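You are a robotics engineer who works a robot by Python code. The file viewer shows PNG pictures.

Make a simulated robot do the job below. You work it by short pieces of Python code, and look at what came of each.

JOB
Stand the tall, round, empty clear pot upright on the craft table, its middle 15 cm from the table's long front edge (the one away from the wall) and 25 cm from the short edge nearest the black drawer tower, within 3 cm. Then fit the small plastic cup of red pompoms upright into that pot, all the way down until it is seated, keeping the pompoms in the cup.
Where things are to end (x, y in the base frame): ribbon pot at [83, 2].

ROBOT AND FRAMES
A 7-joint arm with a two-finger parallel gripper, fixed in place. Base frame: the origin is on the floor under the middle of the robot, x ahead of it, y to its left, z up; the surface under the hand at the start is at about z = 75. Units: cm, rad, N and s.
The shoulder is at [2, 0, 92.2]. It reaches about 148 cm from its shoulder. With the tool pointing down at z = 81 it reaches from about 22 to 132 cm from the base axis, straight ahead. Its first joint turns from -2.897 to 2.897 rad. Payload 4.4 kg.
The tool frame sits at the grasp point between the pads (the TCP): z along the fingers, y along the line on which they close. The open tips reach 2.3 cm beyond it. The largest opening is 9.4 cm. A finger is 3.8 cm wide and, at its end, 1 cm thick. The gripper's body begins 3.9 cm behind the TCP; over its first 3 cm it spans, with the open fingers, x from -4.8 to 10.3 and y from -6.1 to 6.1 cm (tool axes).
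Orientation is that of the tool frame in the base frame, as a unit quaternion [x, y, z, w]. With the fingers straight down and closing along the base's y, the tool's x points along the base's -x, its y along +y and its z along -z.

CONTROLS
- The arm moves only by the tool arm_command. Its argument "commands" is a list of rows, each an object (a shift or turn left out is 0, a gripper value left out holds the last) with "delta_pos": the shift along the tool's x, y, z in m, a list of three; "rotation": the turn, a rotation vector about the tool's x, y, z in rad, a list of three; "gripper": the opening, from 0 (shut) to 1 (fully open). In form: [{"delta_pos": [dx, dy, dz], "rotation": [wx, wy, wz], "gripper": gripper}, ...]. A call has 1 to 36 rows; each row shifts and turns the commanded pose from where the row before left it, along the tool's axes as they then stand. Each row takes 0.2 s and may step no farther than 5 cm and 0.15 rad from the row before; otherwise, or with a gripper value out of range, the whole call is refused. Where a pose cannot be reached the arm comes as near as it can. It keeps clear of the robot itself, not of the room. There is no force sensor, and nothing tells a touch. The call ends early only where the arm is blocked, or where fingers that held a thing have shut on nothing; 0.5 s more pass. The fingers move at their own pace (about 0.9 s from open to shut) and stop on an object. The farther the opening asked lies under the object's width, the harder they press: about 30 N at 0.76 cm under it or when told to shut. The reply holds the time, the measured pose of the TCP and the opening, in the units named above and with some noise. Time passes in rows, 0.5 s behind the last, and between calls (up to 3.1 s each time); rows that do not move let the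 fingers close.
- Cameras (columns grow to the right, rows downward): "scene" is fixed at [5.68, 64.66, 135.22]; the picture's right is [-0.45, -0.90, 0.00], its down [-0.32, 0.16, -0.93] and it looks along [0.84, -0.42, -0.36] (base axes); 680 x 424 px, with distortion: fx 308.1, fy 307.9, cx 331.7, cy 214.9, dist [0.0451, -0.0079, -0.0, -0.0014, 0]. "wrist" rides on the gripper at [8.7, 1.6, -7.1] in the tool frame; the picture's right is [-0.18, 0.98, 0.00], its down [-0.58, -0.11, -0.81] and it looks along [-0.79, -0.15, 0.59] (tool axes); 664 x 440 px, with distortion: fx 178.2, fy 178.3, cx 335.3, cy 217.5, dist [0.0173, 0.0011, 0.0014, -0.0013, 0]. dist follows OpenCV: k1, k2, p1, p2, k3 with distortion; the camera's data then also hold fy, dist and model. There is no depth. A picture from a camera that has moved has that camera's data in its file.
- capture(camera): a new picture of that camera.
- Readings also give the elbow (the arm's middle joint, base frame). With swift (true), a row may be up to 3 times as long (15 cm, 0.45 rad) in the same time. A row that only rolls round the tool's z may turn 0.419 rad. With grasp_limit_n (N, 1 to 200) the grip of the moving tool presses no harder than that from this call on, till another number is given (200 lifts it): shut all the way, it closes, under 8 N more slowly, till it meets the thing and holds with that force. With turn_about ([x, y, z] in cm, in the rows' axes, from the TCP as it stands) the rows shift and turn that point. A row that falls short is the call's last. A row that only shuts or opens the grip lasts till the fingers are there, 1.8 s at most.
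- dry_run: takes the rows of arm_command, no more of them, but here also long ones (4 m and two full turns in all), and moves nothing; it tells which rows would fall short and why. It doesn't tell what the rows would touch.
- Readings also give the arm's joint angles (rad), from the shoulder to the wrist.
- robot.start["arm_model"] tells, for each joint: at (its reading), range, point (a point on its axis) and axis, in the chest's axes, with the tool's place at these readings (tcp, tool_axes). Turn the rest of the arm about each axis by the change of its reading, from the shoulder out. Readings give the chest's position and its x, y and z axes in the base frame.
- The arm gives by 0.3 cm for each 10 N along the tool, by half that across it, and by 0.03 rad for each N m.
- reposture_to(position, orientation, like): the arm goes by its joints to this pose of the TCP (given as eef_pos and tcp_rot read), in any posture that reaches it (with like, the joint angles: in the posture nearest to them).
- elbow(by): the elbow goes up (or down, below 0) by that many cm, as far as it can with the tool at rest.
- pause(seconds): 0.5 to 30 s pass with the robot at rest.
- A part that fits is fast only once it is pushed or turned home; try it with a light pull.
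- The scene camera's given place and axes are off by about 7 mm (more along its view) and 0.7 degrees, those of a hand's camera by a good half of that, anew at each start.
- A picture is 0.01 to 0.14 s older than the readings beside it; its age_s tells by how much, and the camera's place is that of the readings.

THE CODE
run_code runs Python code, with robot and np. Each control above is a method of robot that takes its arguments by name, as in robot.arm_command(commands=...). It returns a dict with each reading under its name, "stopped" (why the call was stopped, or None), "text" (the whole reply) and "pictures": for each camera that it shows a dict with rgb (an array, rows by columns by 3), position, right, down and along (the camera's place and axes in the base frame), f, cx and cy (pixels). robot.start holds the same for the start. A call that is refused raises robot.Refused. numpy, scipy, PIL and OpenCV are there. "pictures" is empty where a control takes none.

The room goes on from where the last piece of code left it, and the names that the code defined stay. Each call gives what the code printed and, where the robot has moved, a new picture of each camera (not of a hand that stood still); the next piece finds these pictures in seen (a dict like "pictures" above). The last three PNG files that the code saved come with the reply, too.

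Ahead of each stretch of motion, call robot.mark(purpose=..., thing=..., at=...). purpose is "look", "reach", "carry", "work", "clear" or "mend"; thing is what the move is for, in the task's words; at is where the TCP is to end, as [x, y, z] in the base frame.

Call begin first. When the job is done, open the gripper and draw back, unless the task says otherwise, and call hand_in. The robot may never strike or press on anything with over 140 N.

Request:
begin()

```text
The code runs in /workdir/runs/start0.
time_s: 0.0
eef_pos: [45.15, 76.43, 113.53]
tcp_rot: [0.0, 1.0, 0.001, -0.001]
grip_width: 9.39
joint angles: [-1.056, 0.272, 0.202, 1.522, 0.0, 1.145, 1.056]
elbow: [16.15, 25.23, 152.69]
chest position: [0.06, 0.01, 92.2]
chest axes: [[1.0, 0.0, 0.0], [0.0, 1.0, 0.0], [0.0, 0.0, 1.0]]
at 0 s; pictures: scene, wrist
```

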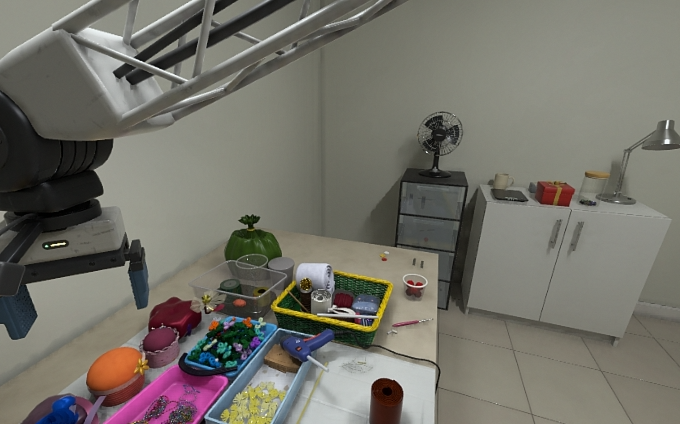

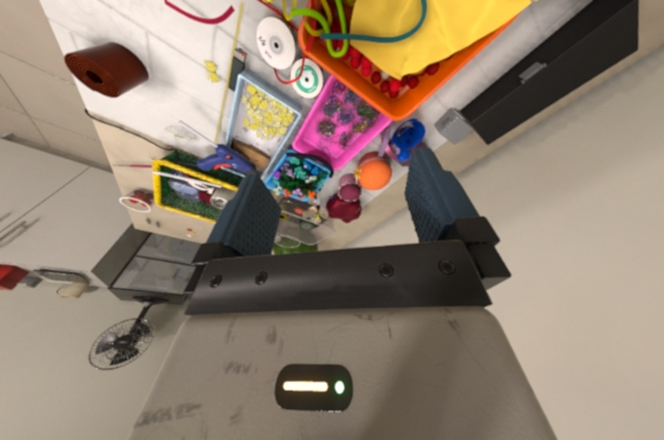

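```python
import cv2, json
from PIL import Image
s=robot.start
print(s.keys())
for k,v in s.items():
    if k!='pictures': print(k,v)
for c,p in s['pictures'].items():
    print(c,{k:v for k,v in p.items() if k!='rgb'})
def crop(p,x0,y0,x1,y1,sc,name):
    im=p['rgb'] if isinstance(p,dict) else p
    im=np.asarray(im).astype(np.uint8)
    c=cv2.resize(im[y0:y1,x0:x1],None,fx=sc,fy=sc,interpolation=cv2.INTER_CUBIC)
    Image.fromarray(c).save(name)
crop(s['pictures']['scene'],180,200,460,370,5,'a.png')
crop(s['pictures']['wrist'],80,100,400,300,4,'b.png')
crop(s['pictures']['scene'],0,0,680,424,2,'c.png')
```

```text
dict_keys(['stopped', 'text', 'time_s', 'eef_pos', 'tcp_rot', 'grip_width', 'joint angles', 'elbow', 'chest position', 'chest axes', 'pictures', 'arm_model'])
stopped None
text time_s: 0.0
eef_pos: [45.15, 76.43, 113.53]
tcp_rot: [0.0, 1.0, 0.001, -0.001]
grip_width: 9.39
joint angles: [-1.056, 0.272, 0.202, 1.522, 0.0, 1.145, 1.056]
elbow: [16.15, 25.23, 152.69]
chest position: [0.06, 0.01, 92.2]
chest axes: [[1.0, 0.0, 0.0], [0.0, 1.0, 0.0], [0.0, 0.0, 1.0]]
time_s 0.0
eef_pos [45.15, 76.43, 113.53]
tcp_rot [0.0, 1.0, 0.001, -0.001]
grip_width 9.39
joint angles [-1.056, 0.272, 0.202, 1.522, 0.0, 1.145, 1.056]
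elbow [16.15, 25.23, 152.69]
chest position [0.06, 0.01, 92.2]
chest axes [[1.0, 0.0, 0.0], [0.0, 1.0, 0.0], [0.0, 0.0, 1.0]]
arm_model {'at': [-1.05645, 0.2721, 0.20333, 1.52193, 0.0, 1.14441, 1.05645], 'range': [[-2.86234, 2.86234], [-1.46608, 2.05949], [-0.45379, 1.65806], [0.03491, 2.56563], [-2.86234, 2.86234], [-2.00713, 2.00713], [-3.00197, 3.00197]], 'point': [[2.0, 0.0, -22.19], [2.0, 0.0, 0.0], [6.47, 7.91, 32.56], [16.22, 25.16, 60.37], [26.16, 42.75, 56.57], [45.16, 76.39, 39.01], [45.16, 76.39, 32.01]], 'axis': [[0.0, 0.0, -1.0], [-0.8706, 0.4919, 0.0], [-0.8706, 0.4919, 0.0], [-0.8706, 0.4919, 0.0], [0.4478, 0.7927, -0.4137], [-0.8707, 0.4919, 0.0], [0.0, -0.0001, -1.0]], 'slides': [False, False, False, False, False, False, False], 'tcp': [45.16, 76.39, 21.31], 'tool_axes': [[-1.0, -0.0001, 0.0], [-0.0001, 1.0, -0.0001], [0.0, -0.0001, -1.0]]}
scene {'position': array([  5.68,  64.66, 135.22]), 'right': array([-0.446, -0.895,  0.   ]), 'down': array([-0.3178,  0.1584, -0.9348]), 'along': array([ 0.8367, -0.417 , -0.3551]), 'f': 308.1, 'cx': 331.7, 'cy': 214.9, 'fy': 307.9, 'dist': array([ 0.0451, -0.0079, -0.    , -0.0014,  0.    ]), 'model': 'radial', 'age_s': 0.082}
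wrist {'position': array([ 36.52,  77.83, 120.67]), 'right': array([ 1.841e-01,  9.829e-01, -6.000e-04]), 'down': array([ 0.5804, -0.1083,  0.8071]), 'along': array([ 0.7932, -0.1489, -0.5904]), 'f': 178.2, 'cx': 335.3, 'cy': 217.5, 'fy': 178.3, 'dist': array([ 0.0173,  0.0011,  0.0014, -0.0013,  0.    ]), 'model': 'radial', 'age_s': 0.046}
at 0 s; pictures: a.png, b.png, c.png
```

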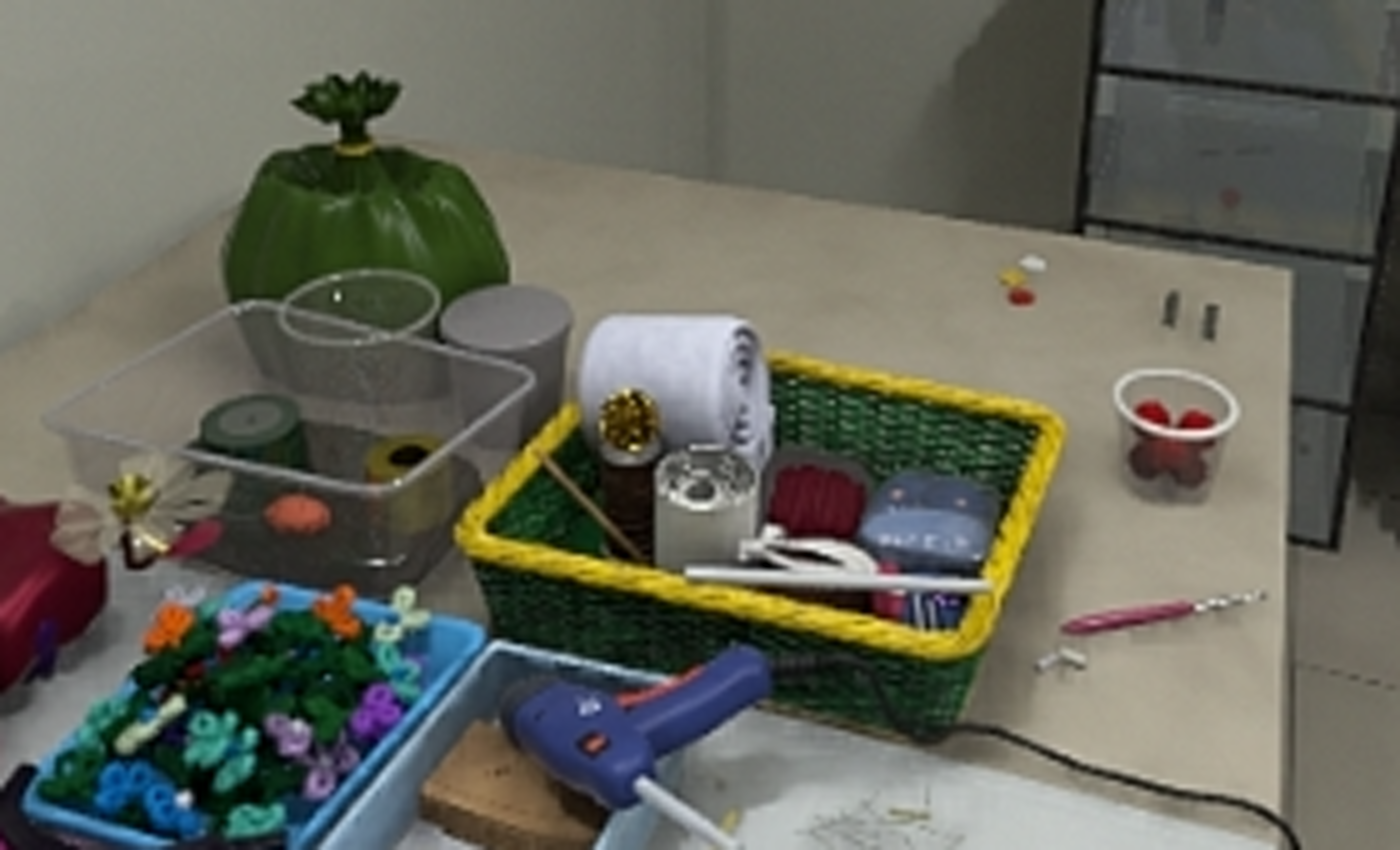

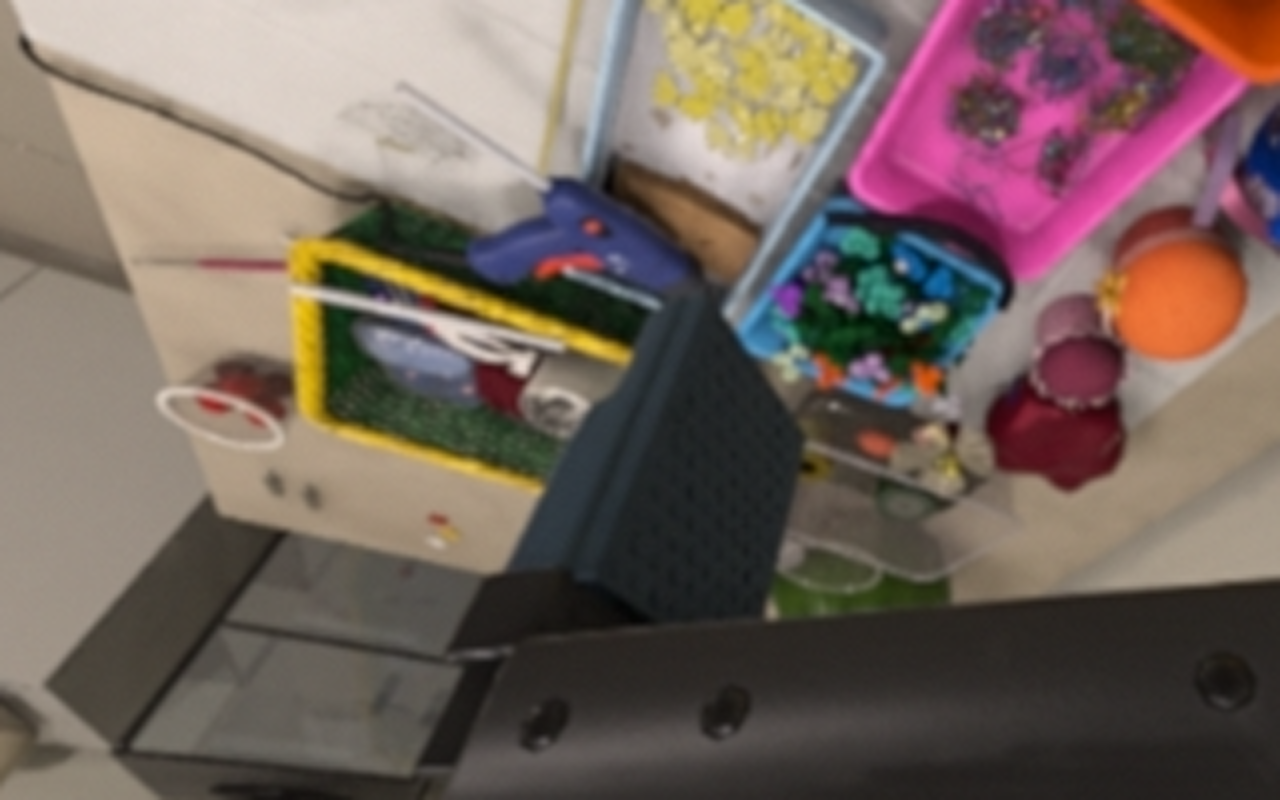

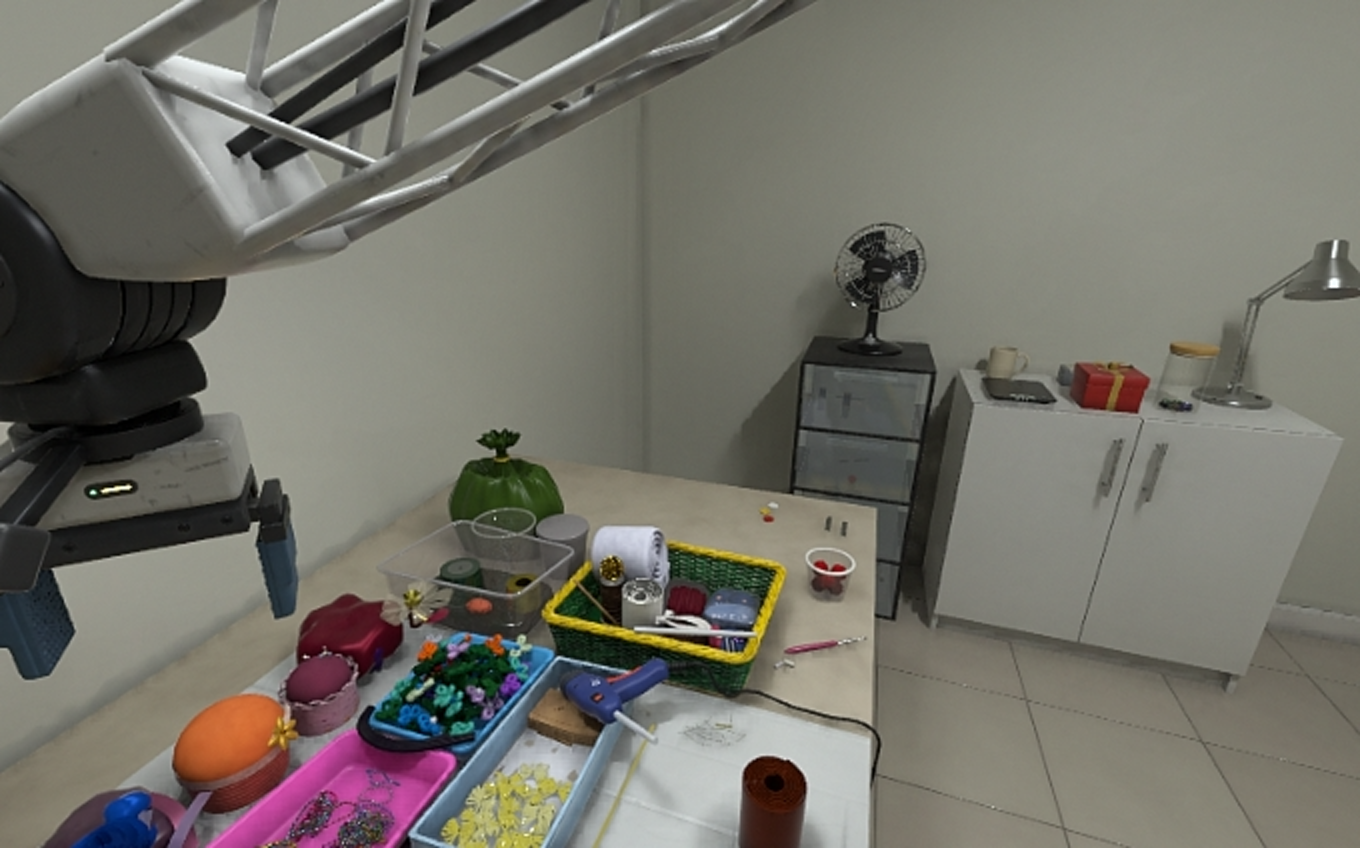

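```python
from scipy.spatial.transform import Rotation as Rot
def Kof(p): return np.array([[p['f'],0,p['cx']],[0,p.get('fy',p['f']),p['cy']],[0,0,1.]])
def Rof(p): return np.array([p['right'],p['down'],p['along']]).T
def ray(p,u,v):
    xy=cv2.undistortPoints(np.array([[[u,v]]],float),Kof(p),np.array(p['dist'],float))[0,0]
    d=Rof(p)@np.array([xy[0],xy[1],1.]); return np.array(p['position'],float),d/np.linalg.norm(d)
def onz(p,u,v,z):
    o,d=ray(p,u,v); return o+d*(z-o[2])/d[2]
def proj(p,P):
    P=np.atleast_2d(np.array(P,float)); c=(P-np.array(p['position']))@Rof(p)
    uv,_=cv2.projectPoints(c,np.zeros(3),np.zeros(3),Kof(p),np.array(p['dist'],float)); return uv[:,0]
def tri(obs):
    A=np.zeros((3,3));b=np.zeros(3);rs=[]
    for p,u,v in obs:
        o,d=ray(p,u,v);M=np.eye(3)-np.outer(d,d);A+=M;b+=M@o;rs.append((o,M))
    X=np.linalg.solve(A,b);return X,[np.linalg.norm(M@(X-o)) for o,M in rs]
np.set_printoptions(precision=2,suppress=True)
S0=s['pictures']['scene'];W0=s['pictures']['wrist']
A=lambda x,y:(180+(x+.5)/5-.5,200+(y+.5)/5-.5)
B=lambda x,y:(80+(x+.5)/4-.5,100+(y+.5)/4-.5)
for n,q in dict(corner=(1291,268),front=(1282,820),short=(700,180),short2=(460,148),cupbase=(1168,485),pomp=(1021,298),wall=(100,295),bask=(935,735)).items():
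    print(n,onz(S0,*A(*q),75))
print('corner',tri([(S0,*A(1291,268)),(W0,*B(218,513))]))
print('cuprim',tri([(S0,*A(1177,403)),(W0,*B(221,417))]))
print('pomp',tri([(S0,*A(1021,297)),(W0,*B(438,521))]))
print('potrim',tri([(S0,*A(360,307)),(W0,*B(828,566))]))
print('orange',tri([(S0,*A(298,513)),(W0,*B(876,443))]))
print('roll',tri([(S0,387,385.5),(W0,94,76)]))
# averaging
def avg(cam,n=8):
    ps=[robot.capture(camera=cam)['pictures'][cam] for _ in range(n)]
    p=dict(ps[-1]); p['rgb']=np.mean([q['rgb'] for q in ps],0)
    for k in ('position','right','down','along'): p[k]=np.mean([q[k] for q in ps],0)
    return p
SA=avg('scene',6)
crop(SA,205,235,315,320,12,'a.png')
crop(SA,385,255,445,310,16,'b.png')
```

```text
corner [ 88.11 -25.42  75.  ]
front [46.   16.45 75.  ]
short [125.69  11.17  75.  ]
short2 [143.04  29.06  75.  ]
cupbase [69.26  3.54 75.  ]
pomp [93.76 -2.45 75.  ]
wall [127.15  62.8   75.  ]
bask [57.88 28.56 75.  ]
corner (array([ 88.95, -26.28,  74.57]), [np.float64(0.1526789093177991), np.float64(0.1526789093177739)])
cuprim (array([70.36,  2.47, 80.29]), [np.float64(0.07487452994595016), np.float64(0.07487452994592884)])
pomp (array([94.55, -2.99, 74.88]), [np.float64(0.2759445540512209), np.float64(0.27594455405122364)])
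potrim (array([90.44, 49.49, 88.88]), [np.float64(0.020205516266572562), np.float64(0.02020551626654454)])
orange (array([84.41, 55.16, 79.94]), [np.float64(0.007651312156891848), np.float64(0.00765131215688183)])
roll (array([40.3 , 35.7 , 83.21]), [np.float64(0.45264784532638513), np.float64(0.4526478453263659)])
at 0 s; pictures: a.png, b.png
```

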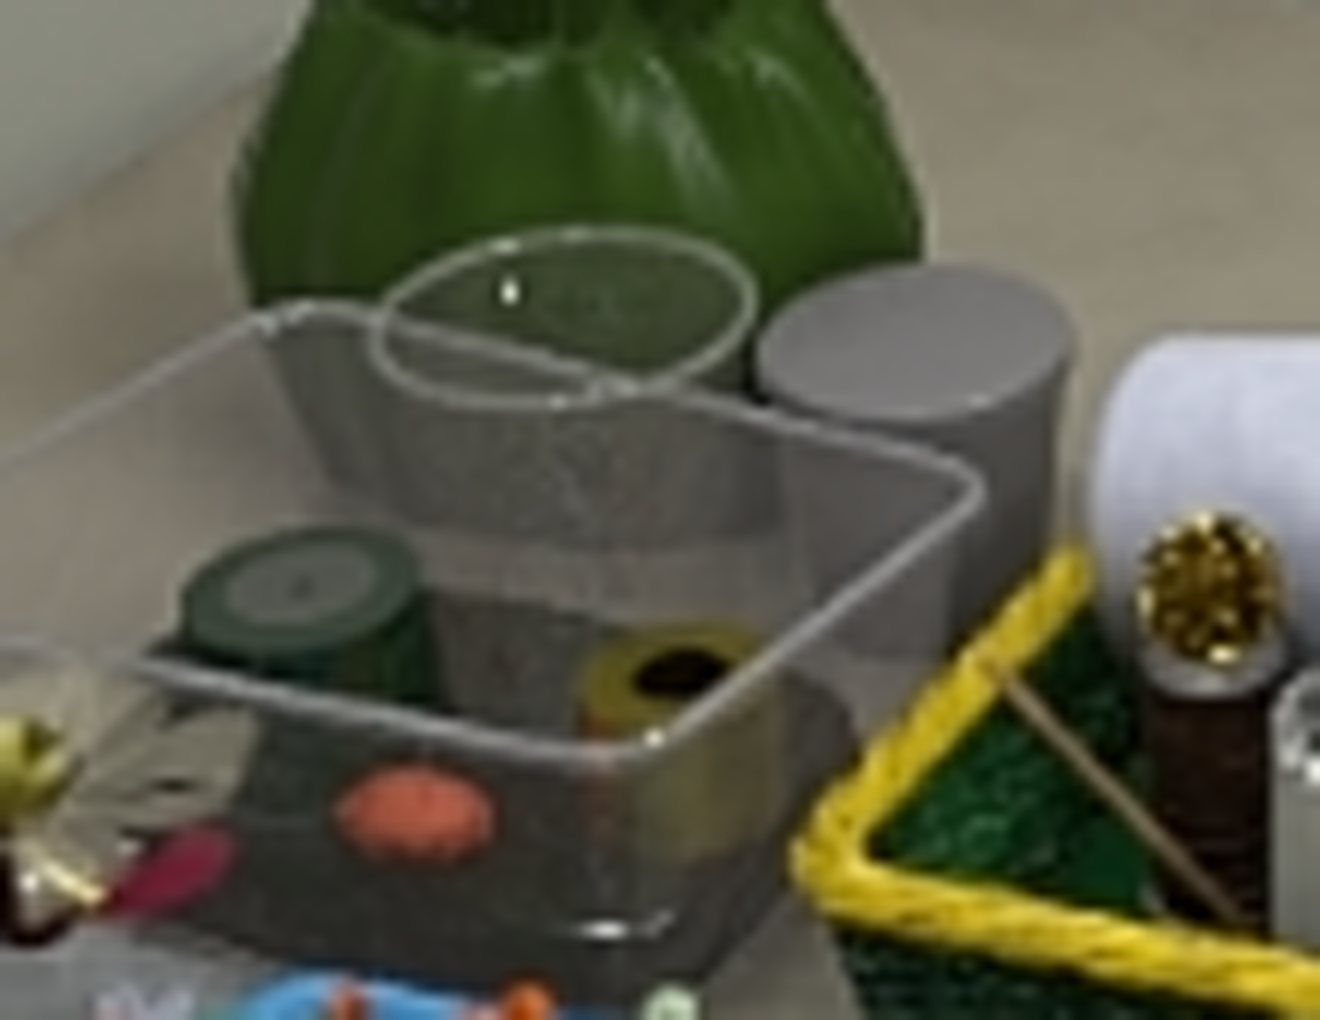

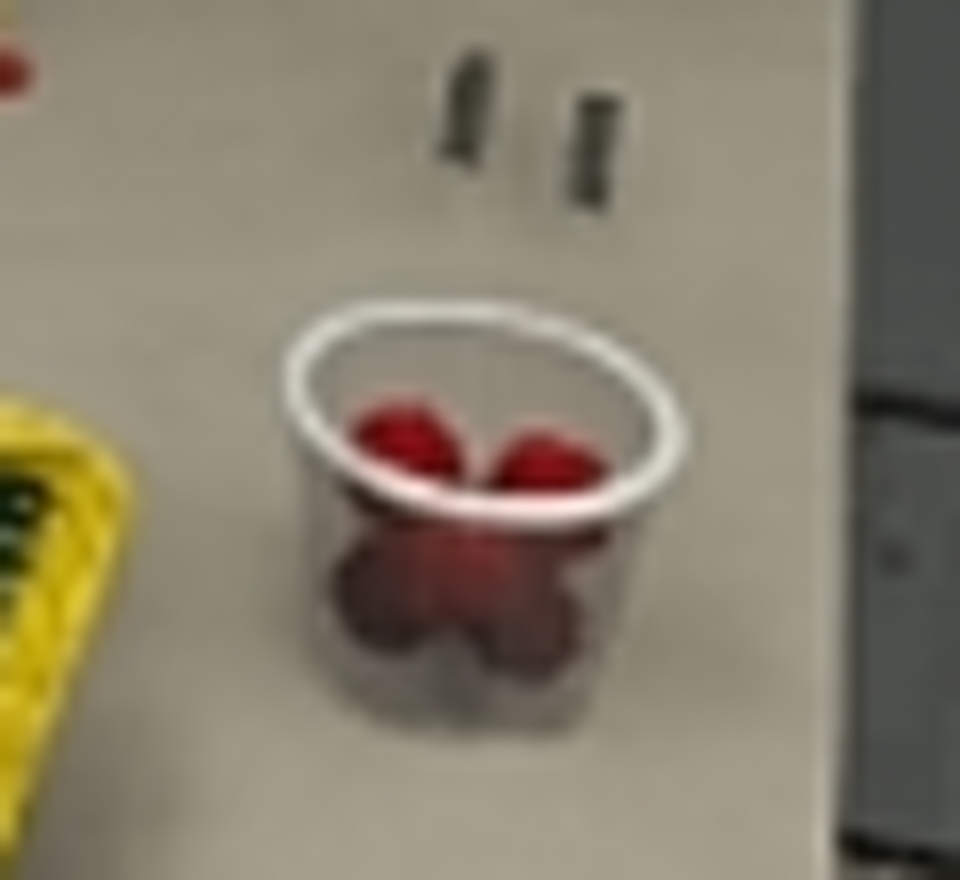

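```python
WA=avg('wrist',6)
crop(WA,260,185,350,262,12,'a.png')
crop(WA,110,175,170,225,16,'b.png')
from scipy.optimize import least_squares
def cr(x0,y0,sc): return lambda x,y:(x0+(x+.5)/sc-.5,y0+(y+.5)/sc-.5)
def circ(p,pts,z):
    P=np.array([onz(p,u,v,z)[:2] for u,v in pts])
    r=least_squares(lambda x:np.linalg.norm(P-x[:2],axis=1)-x[2],[*P.mean(0),4]);return r.x,np.sqrt(np.mean(r.fun**2))
f=cr(205,235,12)
potS=[f(*q) for q in [(376,340),(400,295),(450,265),(510,245),(600,232),(690,245),(735,270),(752,300),(730,340),(680,372),(600,395),(530,402),(450,395),(400,375)]]
f=cr(385,255,16)
cupS=[f(*q) for q in [(293,380),(320,335),(380,312),(460,311),(550,328),(630,370),(675,435),(645,485),(590,507),(520,510),(420,488),(340,445)]]
for z in (84,86,88,90,92): print('pot',z,circ(SA,potS,z))
for z in (79,80,81,82,83): print('cup',z,circ(SA,cupS,z))
f=cr(205,235,12)
for z in (83,85,87):
    print(z,[onz(SA,*f(*q),z)[:2] for q in [(300,305),(985,485),(630,760)]],onz(SA,*A(45,420),z)[:2])
print(onz(SA,*f(915,342),85),onz(SA,*f(900,660),75),onz(SA,*f(600,550),75))
```

```text
pot 84 (array([99.57, 47.8 ,  4.92]), np.float64(0.1108116457824401))
pot 86 (array([95.91, 48.46,  4.72]), np.float64(0.10648475606036316))
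pot 88 (array([92.24, 49.12,  4.53]), np.float64(0.10215786633828713))
pot 90 (array([88.57, 49.78,  4.34]), np.float64(0.09783097661620577))
pot 92 (array([84.91, 50.44,  4.15]), np.float64(0.09350408689412495))
cup 79 (array([71.96,  1.05,  3.73]), np.float64(0.08512965185559727))
cup 80 (array([70.78,  2.18,  3.66]), np.float64(0.08361542823667849))
cup 81 (array([69.6 ,  3.31,  3.6 ]), np.float64(0.08210120461776134))
cup 82 (array([68.42,  4.44,  3.53]), np.float64(0.08058698099884418))
cup 83 (array([67.24,  5.57,  3.47]), np.float64(0.07907275737992261))
83 [array([105.37,  54.1 ]), array([87.37, 39.79]), array([79.76, 50.92])] [96.06 67.28]
85 [array([101.55,  54.5 ]), array([84.24, 40.74]), array([76.93, 51.45])] [92.59 67.18]
87 [array([97.73, 54.91]), array([81.12, 41.69]), array([74.09, 51.98])] [89.13 67.08]
[91.97 40.11 85.  ] [92.28 41.02 75.  ] [101.6   47.15  75.  ]
at 0 s; pictures: a.png, b.png
```

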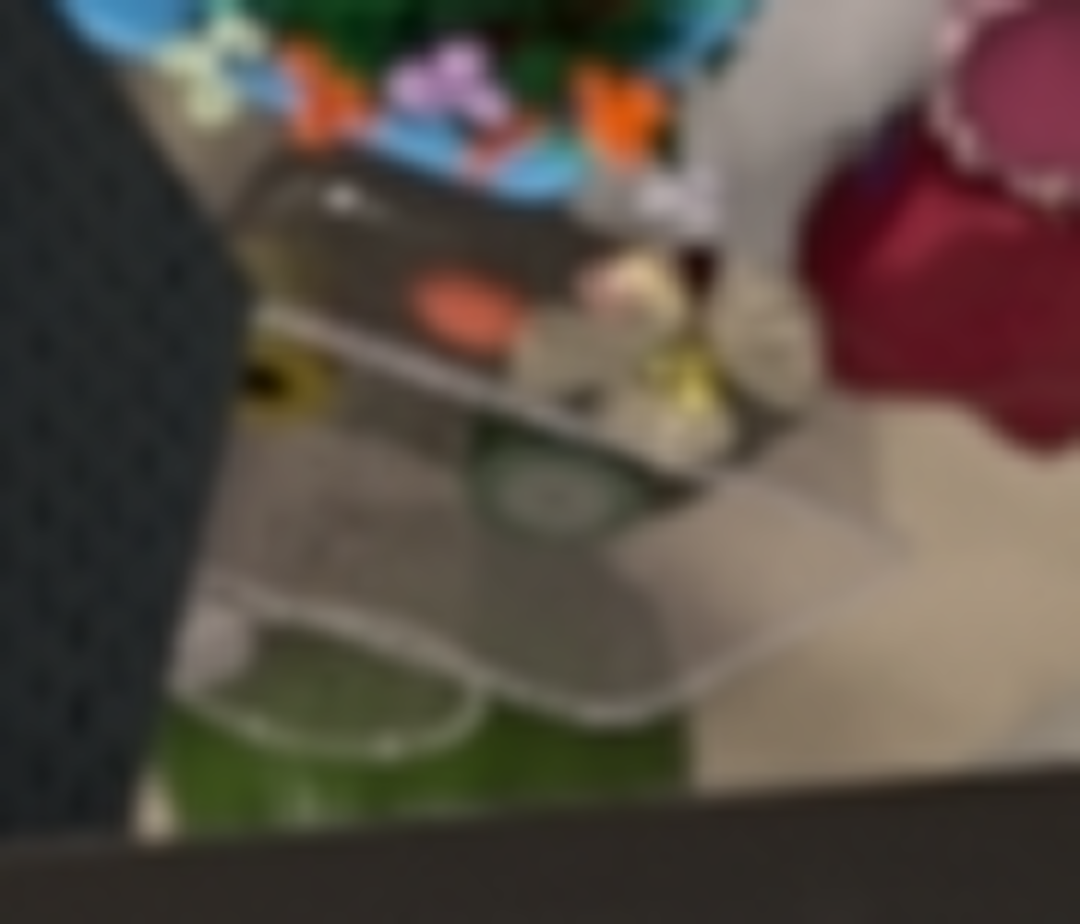

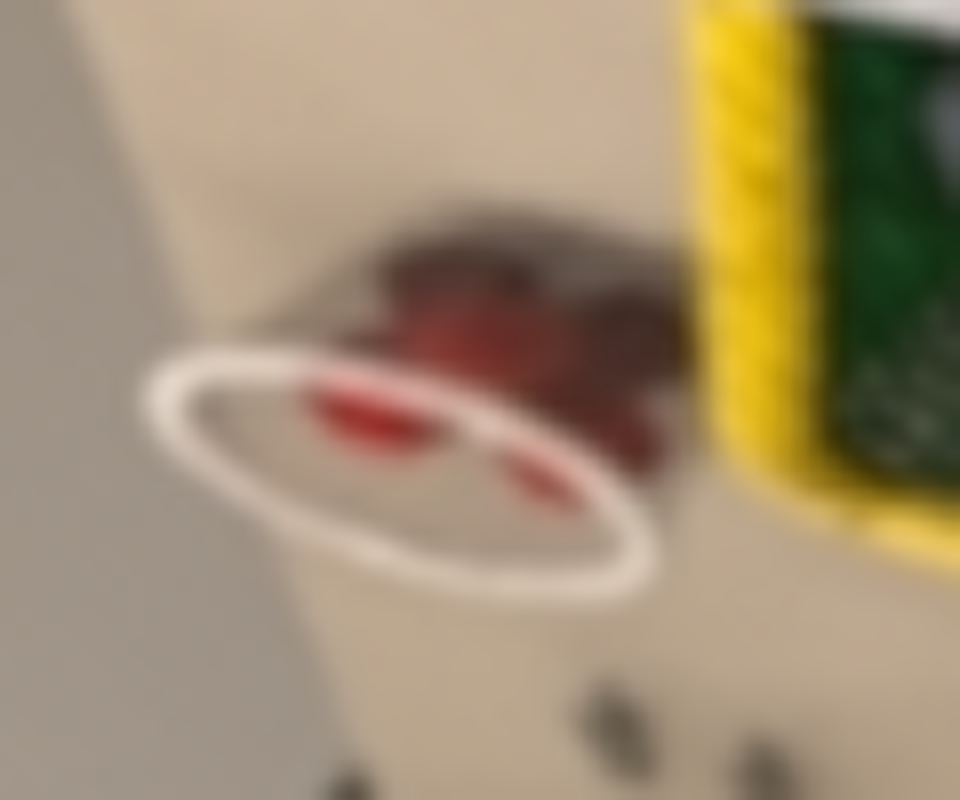

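```python
last=dict(s)
def Rdown(yaw=0.): return Rot.from_euler('z',yaw)*Rot.from_quat([0,1,0,0])
def pose(): return np.array(last['eef_pos'],float),Rot.from_quat(last['tcp_rot'])
def rows_from(Ps,Rs,gs,p0,R0):
    rows=[]
    for p,R,g in zip(Ps,Rs,gs):
        r={'delta_pos':(R0.inv().apply(p-p0)/100).tolist(),'rotation':(R0.inv()*R).as_rotvec().tolist()}
        if g is not None: r['gripper']=float(np.clip(g,0,1))
        rows.append(r);p0,R0=p,R
    return rows
def plan(way,R1=None,g=None,step=3.5,n=None,g0=None):
    p0,R0=pose(); R1=R0 if R1 is None else R1
    W=np.vstack([p0,np.atleast_2d(np.array(way,float))])
    for _ in range(4):
        if len(W)>2:
            Q=[W[0]]
            for i in range(len(W)-1):
                if i>0: Q.append(.75*W[i]+.25*W[i+1])
                if i<len(W)-2: Q.append(.25*W[i]+.75*W[i+1])
            W=np.array(Q+[W[-1]])
    L=np.r_[0,np.cumsum(np.linalg.norm(np.diff(W,axis=0),axis=1))]
    rv=(R0.inv()*R1).as_rotvec()
    if n is None: n=max(2,int(np.ceil(1.5*max(L[-1]/step,np.linalg.norm(rv)/.13))))
    t=np.arange(1,n+1)/n; u=t*t*(3-2*t)
    Ps=[np.array([np.interp(a*L[-1],L,W[:,k]) for k in range(3)]) for a in u]
    Rs=[R0*Rot.from_rotvec(rv*a) for a in u]
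    return rows_from(Ps,Rs,[g]*n,p0,R0)
log=[]
def run(rows,**kw):
    global last
    r=robot.arm_command(commands=rows,**kw); last=r; log.append(r)
    print(r['text'],'| stopped',r['stopped']); return r
robot.mark(purpose='reach',thing='tall round empty clear pot',at=[80,56,103])
r=run(plan([80,56,103],Rdown(0),step=4.5))
W1=avg('wrist',5);S1=avg('scene',3)
crop(W1,200,60,460,260,5,'a.png')
```

```text
time_s: 3.2
eef_pos: [79.96, 55.9, 103.11]
tcp_rot: [0.0, 1.0, 0.001, -0.001]
grip_width: 9.39
joint angles: [-0.621, 0.428, 0.243, 1.4, 0.0, 1.072, 0.621]
elbow: [33.72, 22.39, 146.55]
joints allow a turn about the tool's z of: [2.269, -3.491]
chest position: [0.06, 0.01, 92.2]
chest axes: [[1.0, -0.0001, 0.0], [0.0001, 1.0, 0.0], [0.0, 0.0, 1.0]] | stopped None
at 3 s; pictures: scene, wrist, a.png
```

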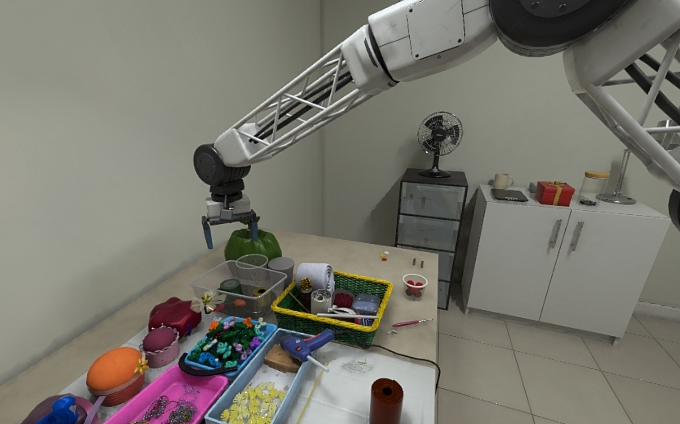

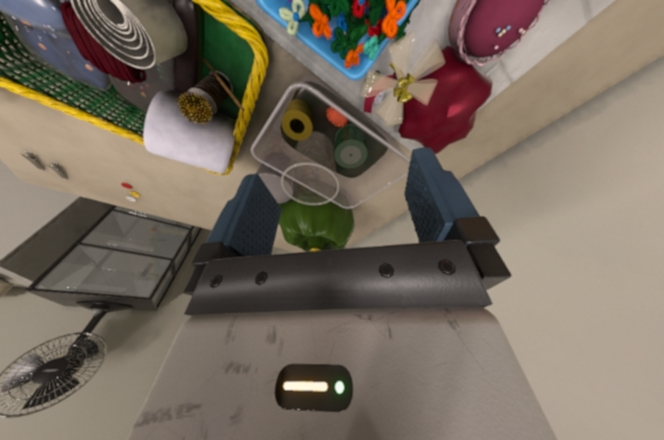

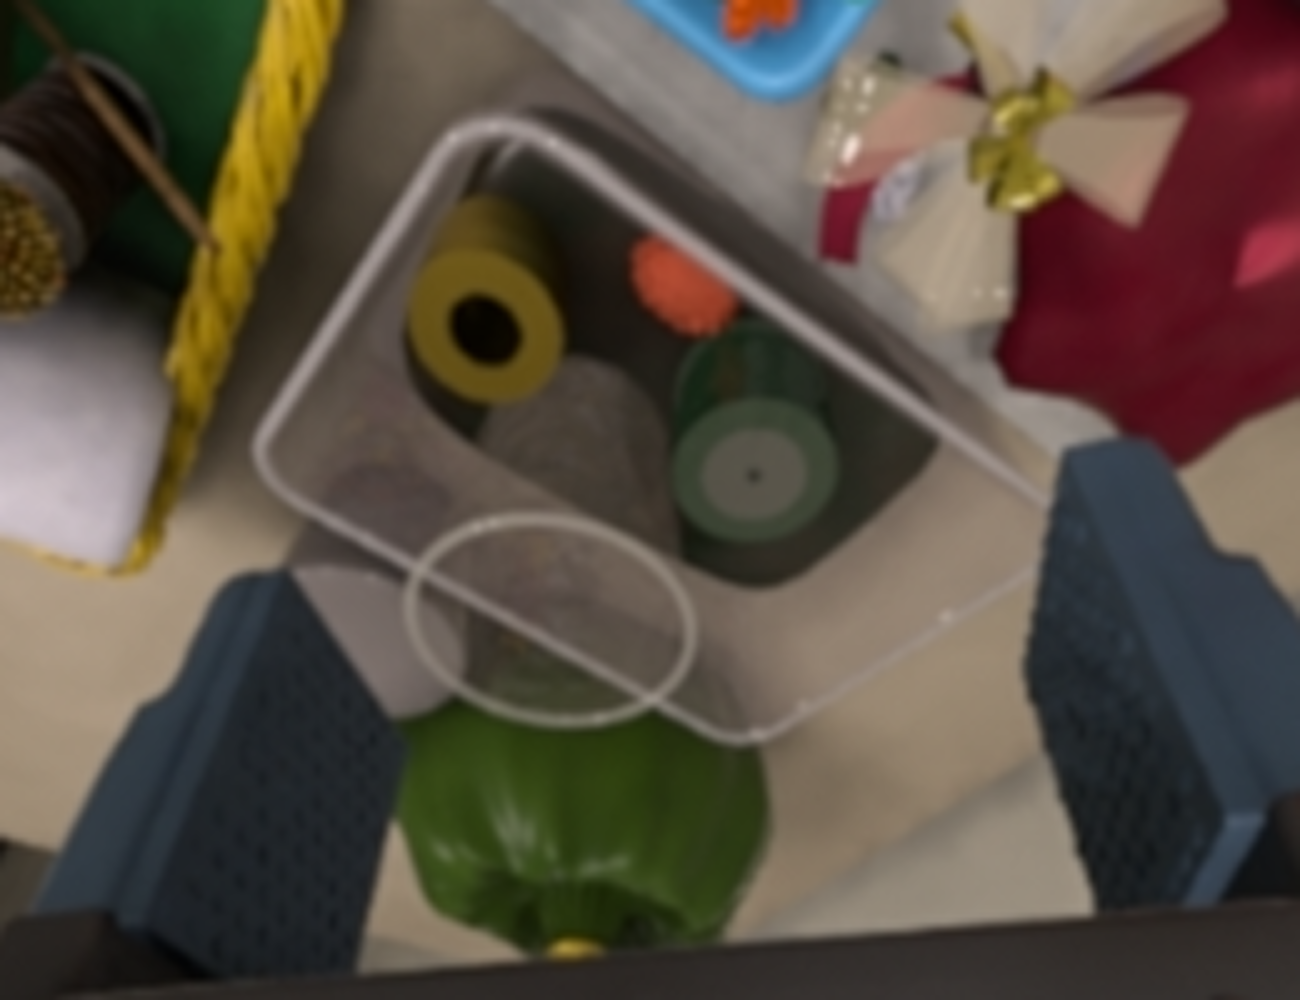

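```python
from scipy.ndimage import map_coordinates, gaussian_filter
def ring(c,r,n=72,nrm=None):
    a=np.linspace(0,2*np.pi,n,endpoint=False);P=np.c_[r*np.cos(a),r*np.sin(a),0*a]
    if nrm is not None: P=Rot.from_rotvec([nrm[0],nrm[1],0]).apply(P)
    return P+np.array(c)
def ridge(p,uv,w=2.0,sig=.6,chan=None):
    im=np.asarray(p['rgb'],float); g=gaussian_filter(im.mean(2) if chan is None else im[...,chan],sig)
    t=np.roll(uv,-1,0)-np.roll(uv,1,0);t/=np.linalg.norm(t,axis=1)[:,None];nn=np.c_[-t[:,1],t[:,0]]
    ss=np.arange(-w,w+.01,.05);out=[]
    for q,m in zip(uv,nn):
        X=q+ss[:,None]*m;v=map_coordinates(g,[X[:,1],X[:,0]],order=3,mode='nearest',prefilter=False);i=v.argmax()
        if 2<i<len(ss)-3 and v[i]-max(v[0],v[-1])>3: out.append(X[i])
    return np.array(out)
def dcurve(pts,uv):
    a=uv;b=np.roll(uv,-1,0);d=b-a
    t=np.clip(((pts[:,None]-a)*d).sum(2)/(d*d).sum(1),0,1);e=pts[:,None]-(a+t[...,None]*d)
    D=np.linalg.norm(e,axis=2);i=D.argmin(1);k=np.arange(len(pts))
    return D[k,i]*np.sign(d[i,0]*e[k,i,1]-d[i,1]*e[k,i,0])
def fitring(obs,x0):
    r=least_squares(lambda x:np.concatenate([dcurve(pts,proj(p,ring(x[:3],x[3],120))) for p,pts in obs]),x0,loss='soft_l1',f_scale=.4)
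    return r.x,np.sqrt(np.mean(r.fun**2))
def overlay(p,curves,box,sc,name,pts=None):
    x0,y0,x1,y1=box;im=np.asarray(p['rgb']).astype(np.uint8)
    c=cv2.resize(im[y0:y1,x0:x1],None,fx=sc,fy=sc,interpolation=cv2.INTER_CUBIC)
    cols=[(255,0,0),(0,255,0),(0,120,255),(255,255,0),(255,0,255)]
    for i,P in enumerate(curves):
        for q in (proj(p,P)-[x0,y0]+.5)*sc-.5: cv2.circle(c,(int(round(q[0])),int(round(q[1]))),1,cols[i%5],-1)
    if pts is not None:
        for q in (pts-[x0,y0]+.5)*sc-.5: cv2.circle(c,(int(round(q[0])),int(round(q[1]))),2,(0,255,255),-1)
    Image.fromarray(c).save(name)
f=cr(200,60,5)
potW=[f(*q) for q in [(410,605),(430,555),(490,520),(560,518),(640,550),(692,625),(660,695),(570,722),(480,700),(425,650)]]
for z in (87,88,89,90): print(z,circ(W1,potW,z))
x,_=circ(W1,potW,88.5); pw1=ridge(W1,proj(W1,ring([*x[:2],88.5],x[2])))
x,_=circ(SA,potS,88.5); ps=ridge(SA,proj(SA,ring([*x[:2],88.5],x[2])))
X,e=fitring([(W1,pw1),(SA,ps)],[91,49,88.5,4.5]);print(X,e)
g=cr(205,235,12)
print('yellow',tri([(SA,*g(683,670)),(W1,*f(486,329))]))
print('green',tri([(SA,*g(303,582)),(W1,*f(754,474))]))
print('boxc',tri([(SA,*g(640,760)),(W1,*f(490,125))]),tri([(SA,*g(290,310)),(W1,*f(745,738))]))
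print('stem',tri([(SA,*A(353,150)),(W1,*f(578,952))]))
overlay(W1,[ring(X[:3],X[3]),ring([X[0],X[1],75.3],3.5),ring([X[0],X[1],75.3],4)],(260,110,360,220),10,'a.png')
im=np.clip((W1['rgb']-30)*2.2,0,255);crop(im,260,110,360,220,10,'b.png')
im=np.clip((SA['rgb']-30)*2.2,0,255);crop(im,225,245,285,310,16,'c.png')
```

```text
87 (array([92.46, 49.04,  4.92]), np.float64(0.05487523347712037))
88 (array([91.55, 49.41,  4.71]), np.float64(0.052526122454983046))
89 (array([90.65, 49.77,  4.5 ]), np.float64(0.05017701143284639))
90 (array([89.75, 50.13,  4.29]), np.float64(0.04782790041070945))
[90.96 49.54 88.65  4.51] 0.38501650200802884
yellow (array([84.15, 48.8 , 82.  ]), [np.float64(0.16675589949113315), np.float64(0.16675589949114628)])
green (array([89.61, 56.62, 83.73]), [np.float64(0.10346915566614927), np.float64(0.10346915566613948)])
boxc (array([78.63, 51.14, 83.69]), [np.float64(0.23182148804360975), np.float64(0.23182148804359337)]) (array([103.09,  54.66,  84.11]), [np.float64(0.049062881228540856), np.float64(0.04906288122853961)])
stem (array([109.09,  45.53,  91.21]), [np.float64(0.013030808108226653), np.float64(0.013030808108246177)])
at 3 s; pictures: a.png, b.png, c.png
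```

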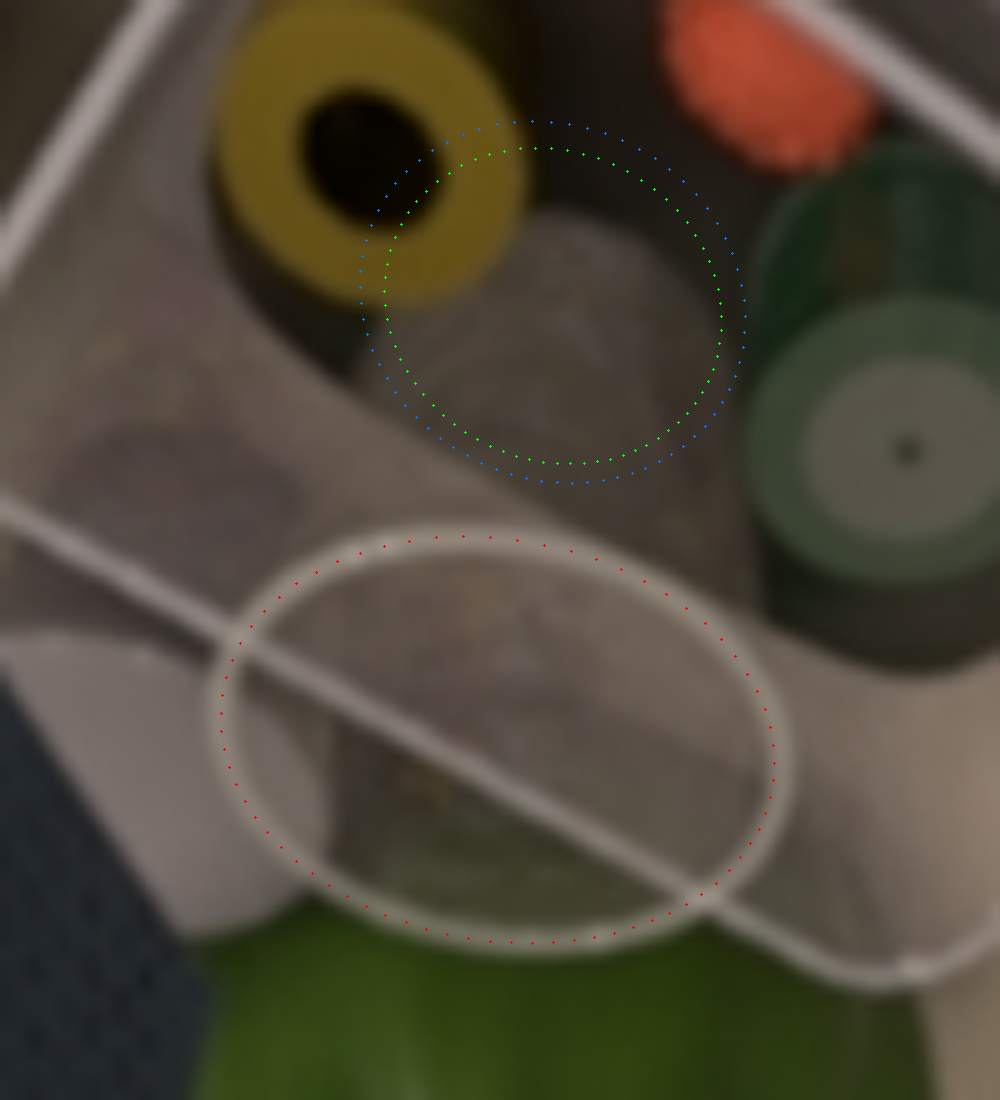

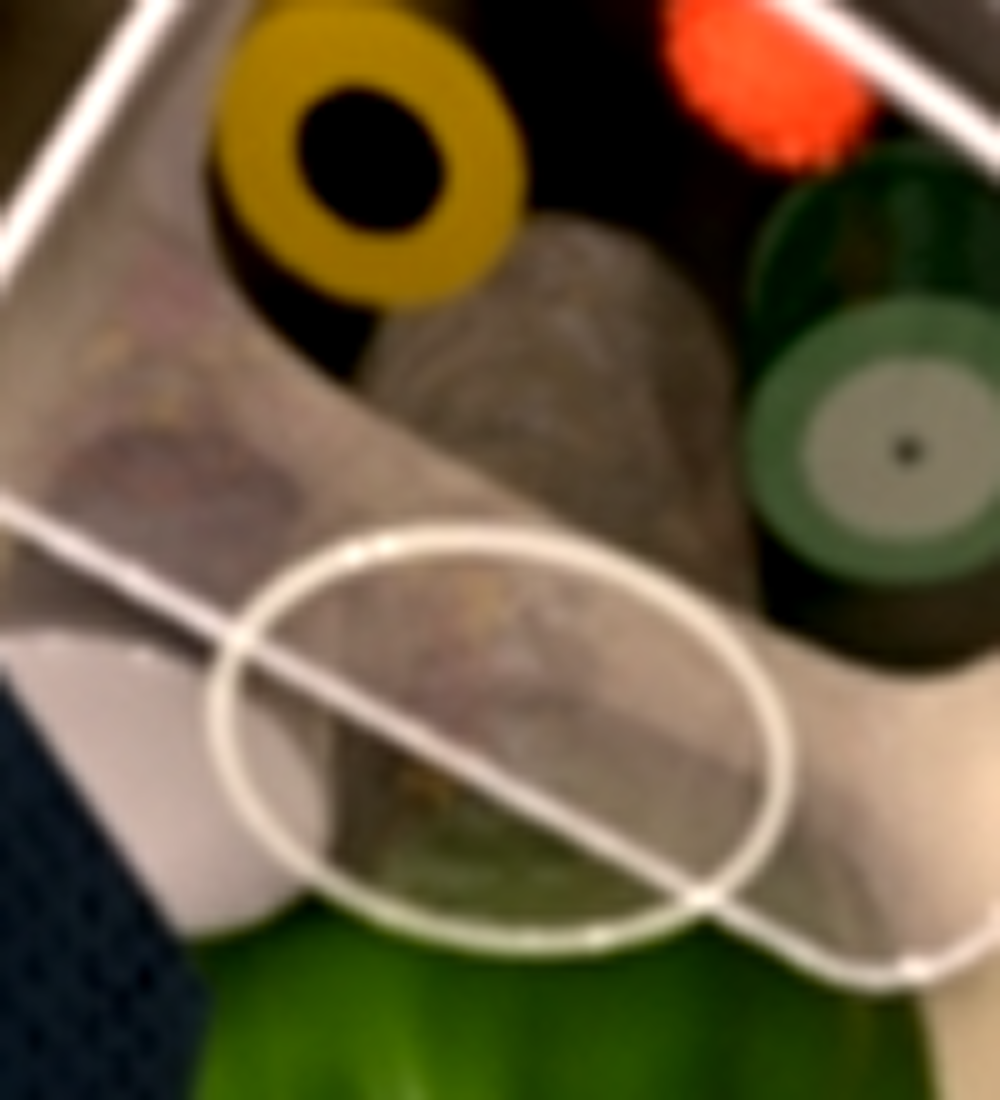

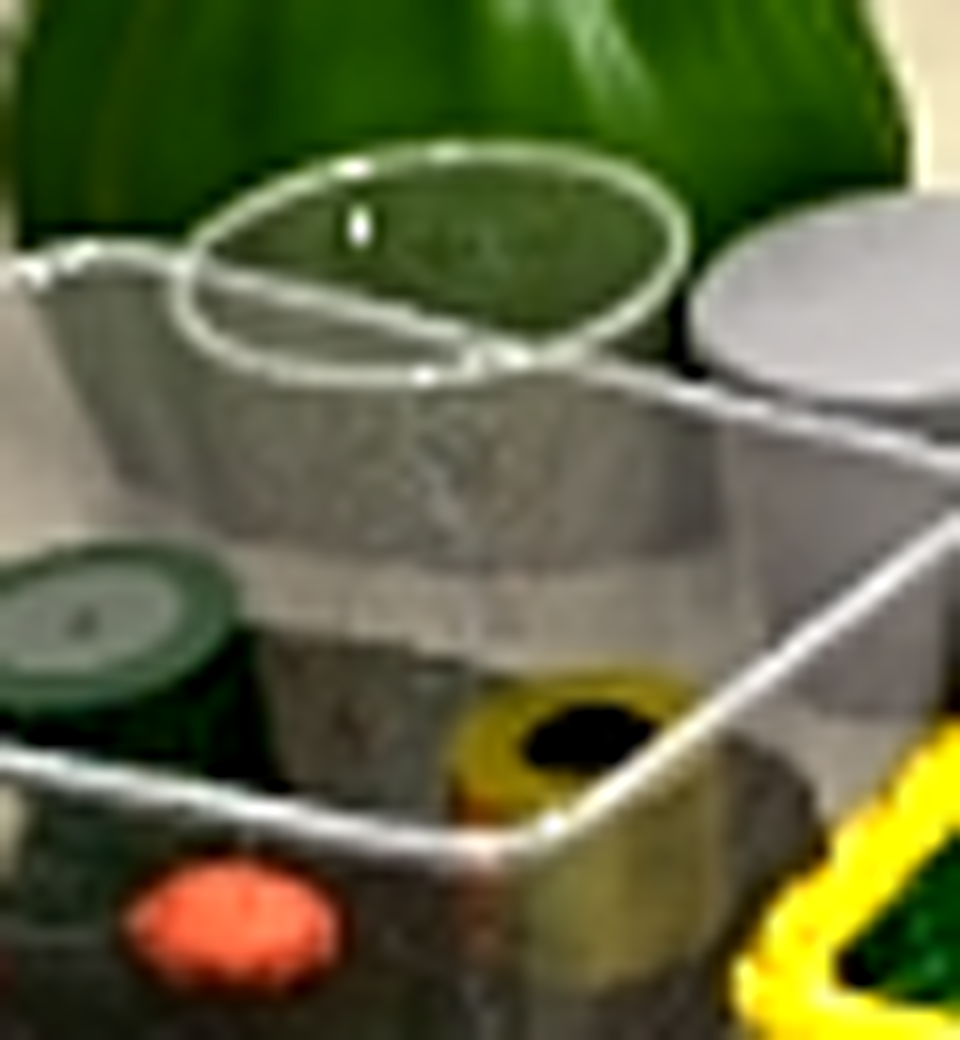

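```python
Rg=Rot.from_euler('x',-np.radians(4))*Rdown(0)
robot.mark(purpose='reach',thing='tall round empty clear pot',at=[91,54.5,95.5])
r=run(plan([[88,55,100],[91,54.5,95.5]],Rg,g=3.4/9.4,step=3.5))
W2=avg('wrist',5);S2=avg('scene',4)
crop(W2,200,60,440,260,5,'a.png')
crop(S2,205,205,305,310,10,'b.png')
```

```text
time_s: 4.8
eef_pos: [91.07, 54.41, 95.5]
tcp_rot: [0.001, 0.999, -0.036, 0.002]
grip_width: 3.42
joint angles: [-0.56, 0.613, 0.229, 1.229, -0.072, 1.108, 0.593]
elbow: [42.68, 25.39, 138.8]
joints allow a turn about the tool's z of: [2.269, -3.491]
chest position: [0.06, 0.01, 92.2]
chest axes: [[1.0, 0.0, 0.0], [0.0, 1.0, 0.0], [0.0, 0.0, 1.0]] | stopped None
at 5 s; pictures: scene, wrist, a.png, b.png
```

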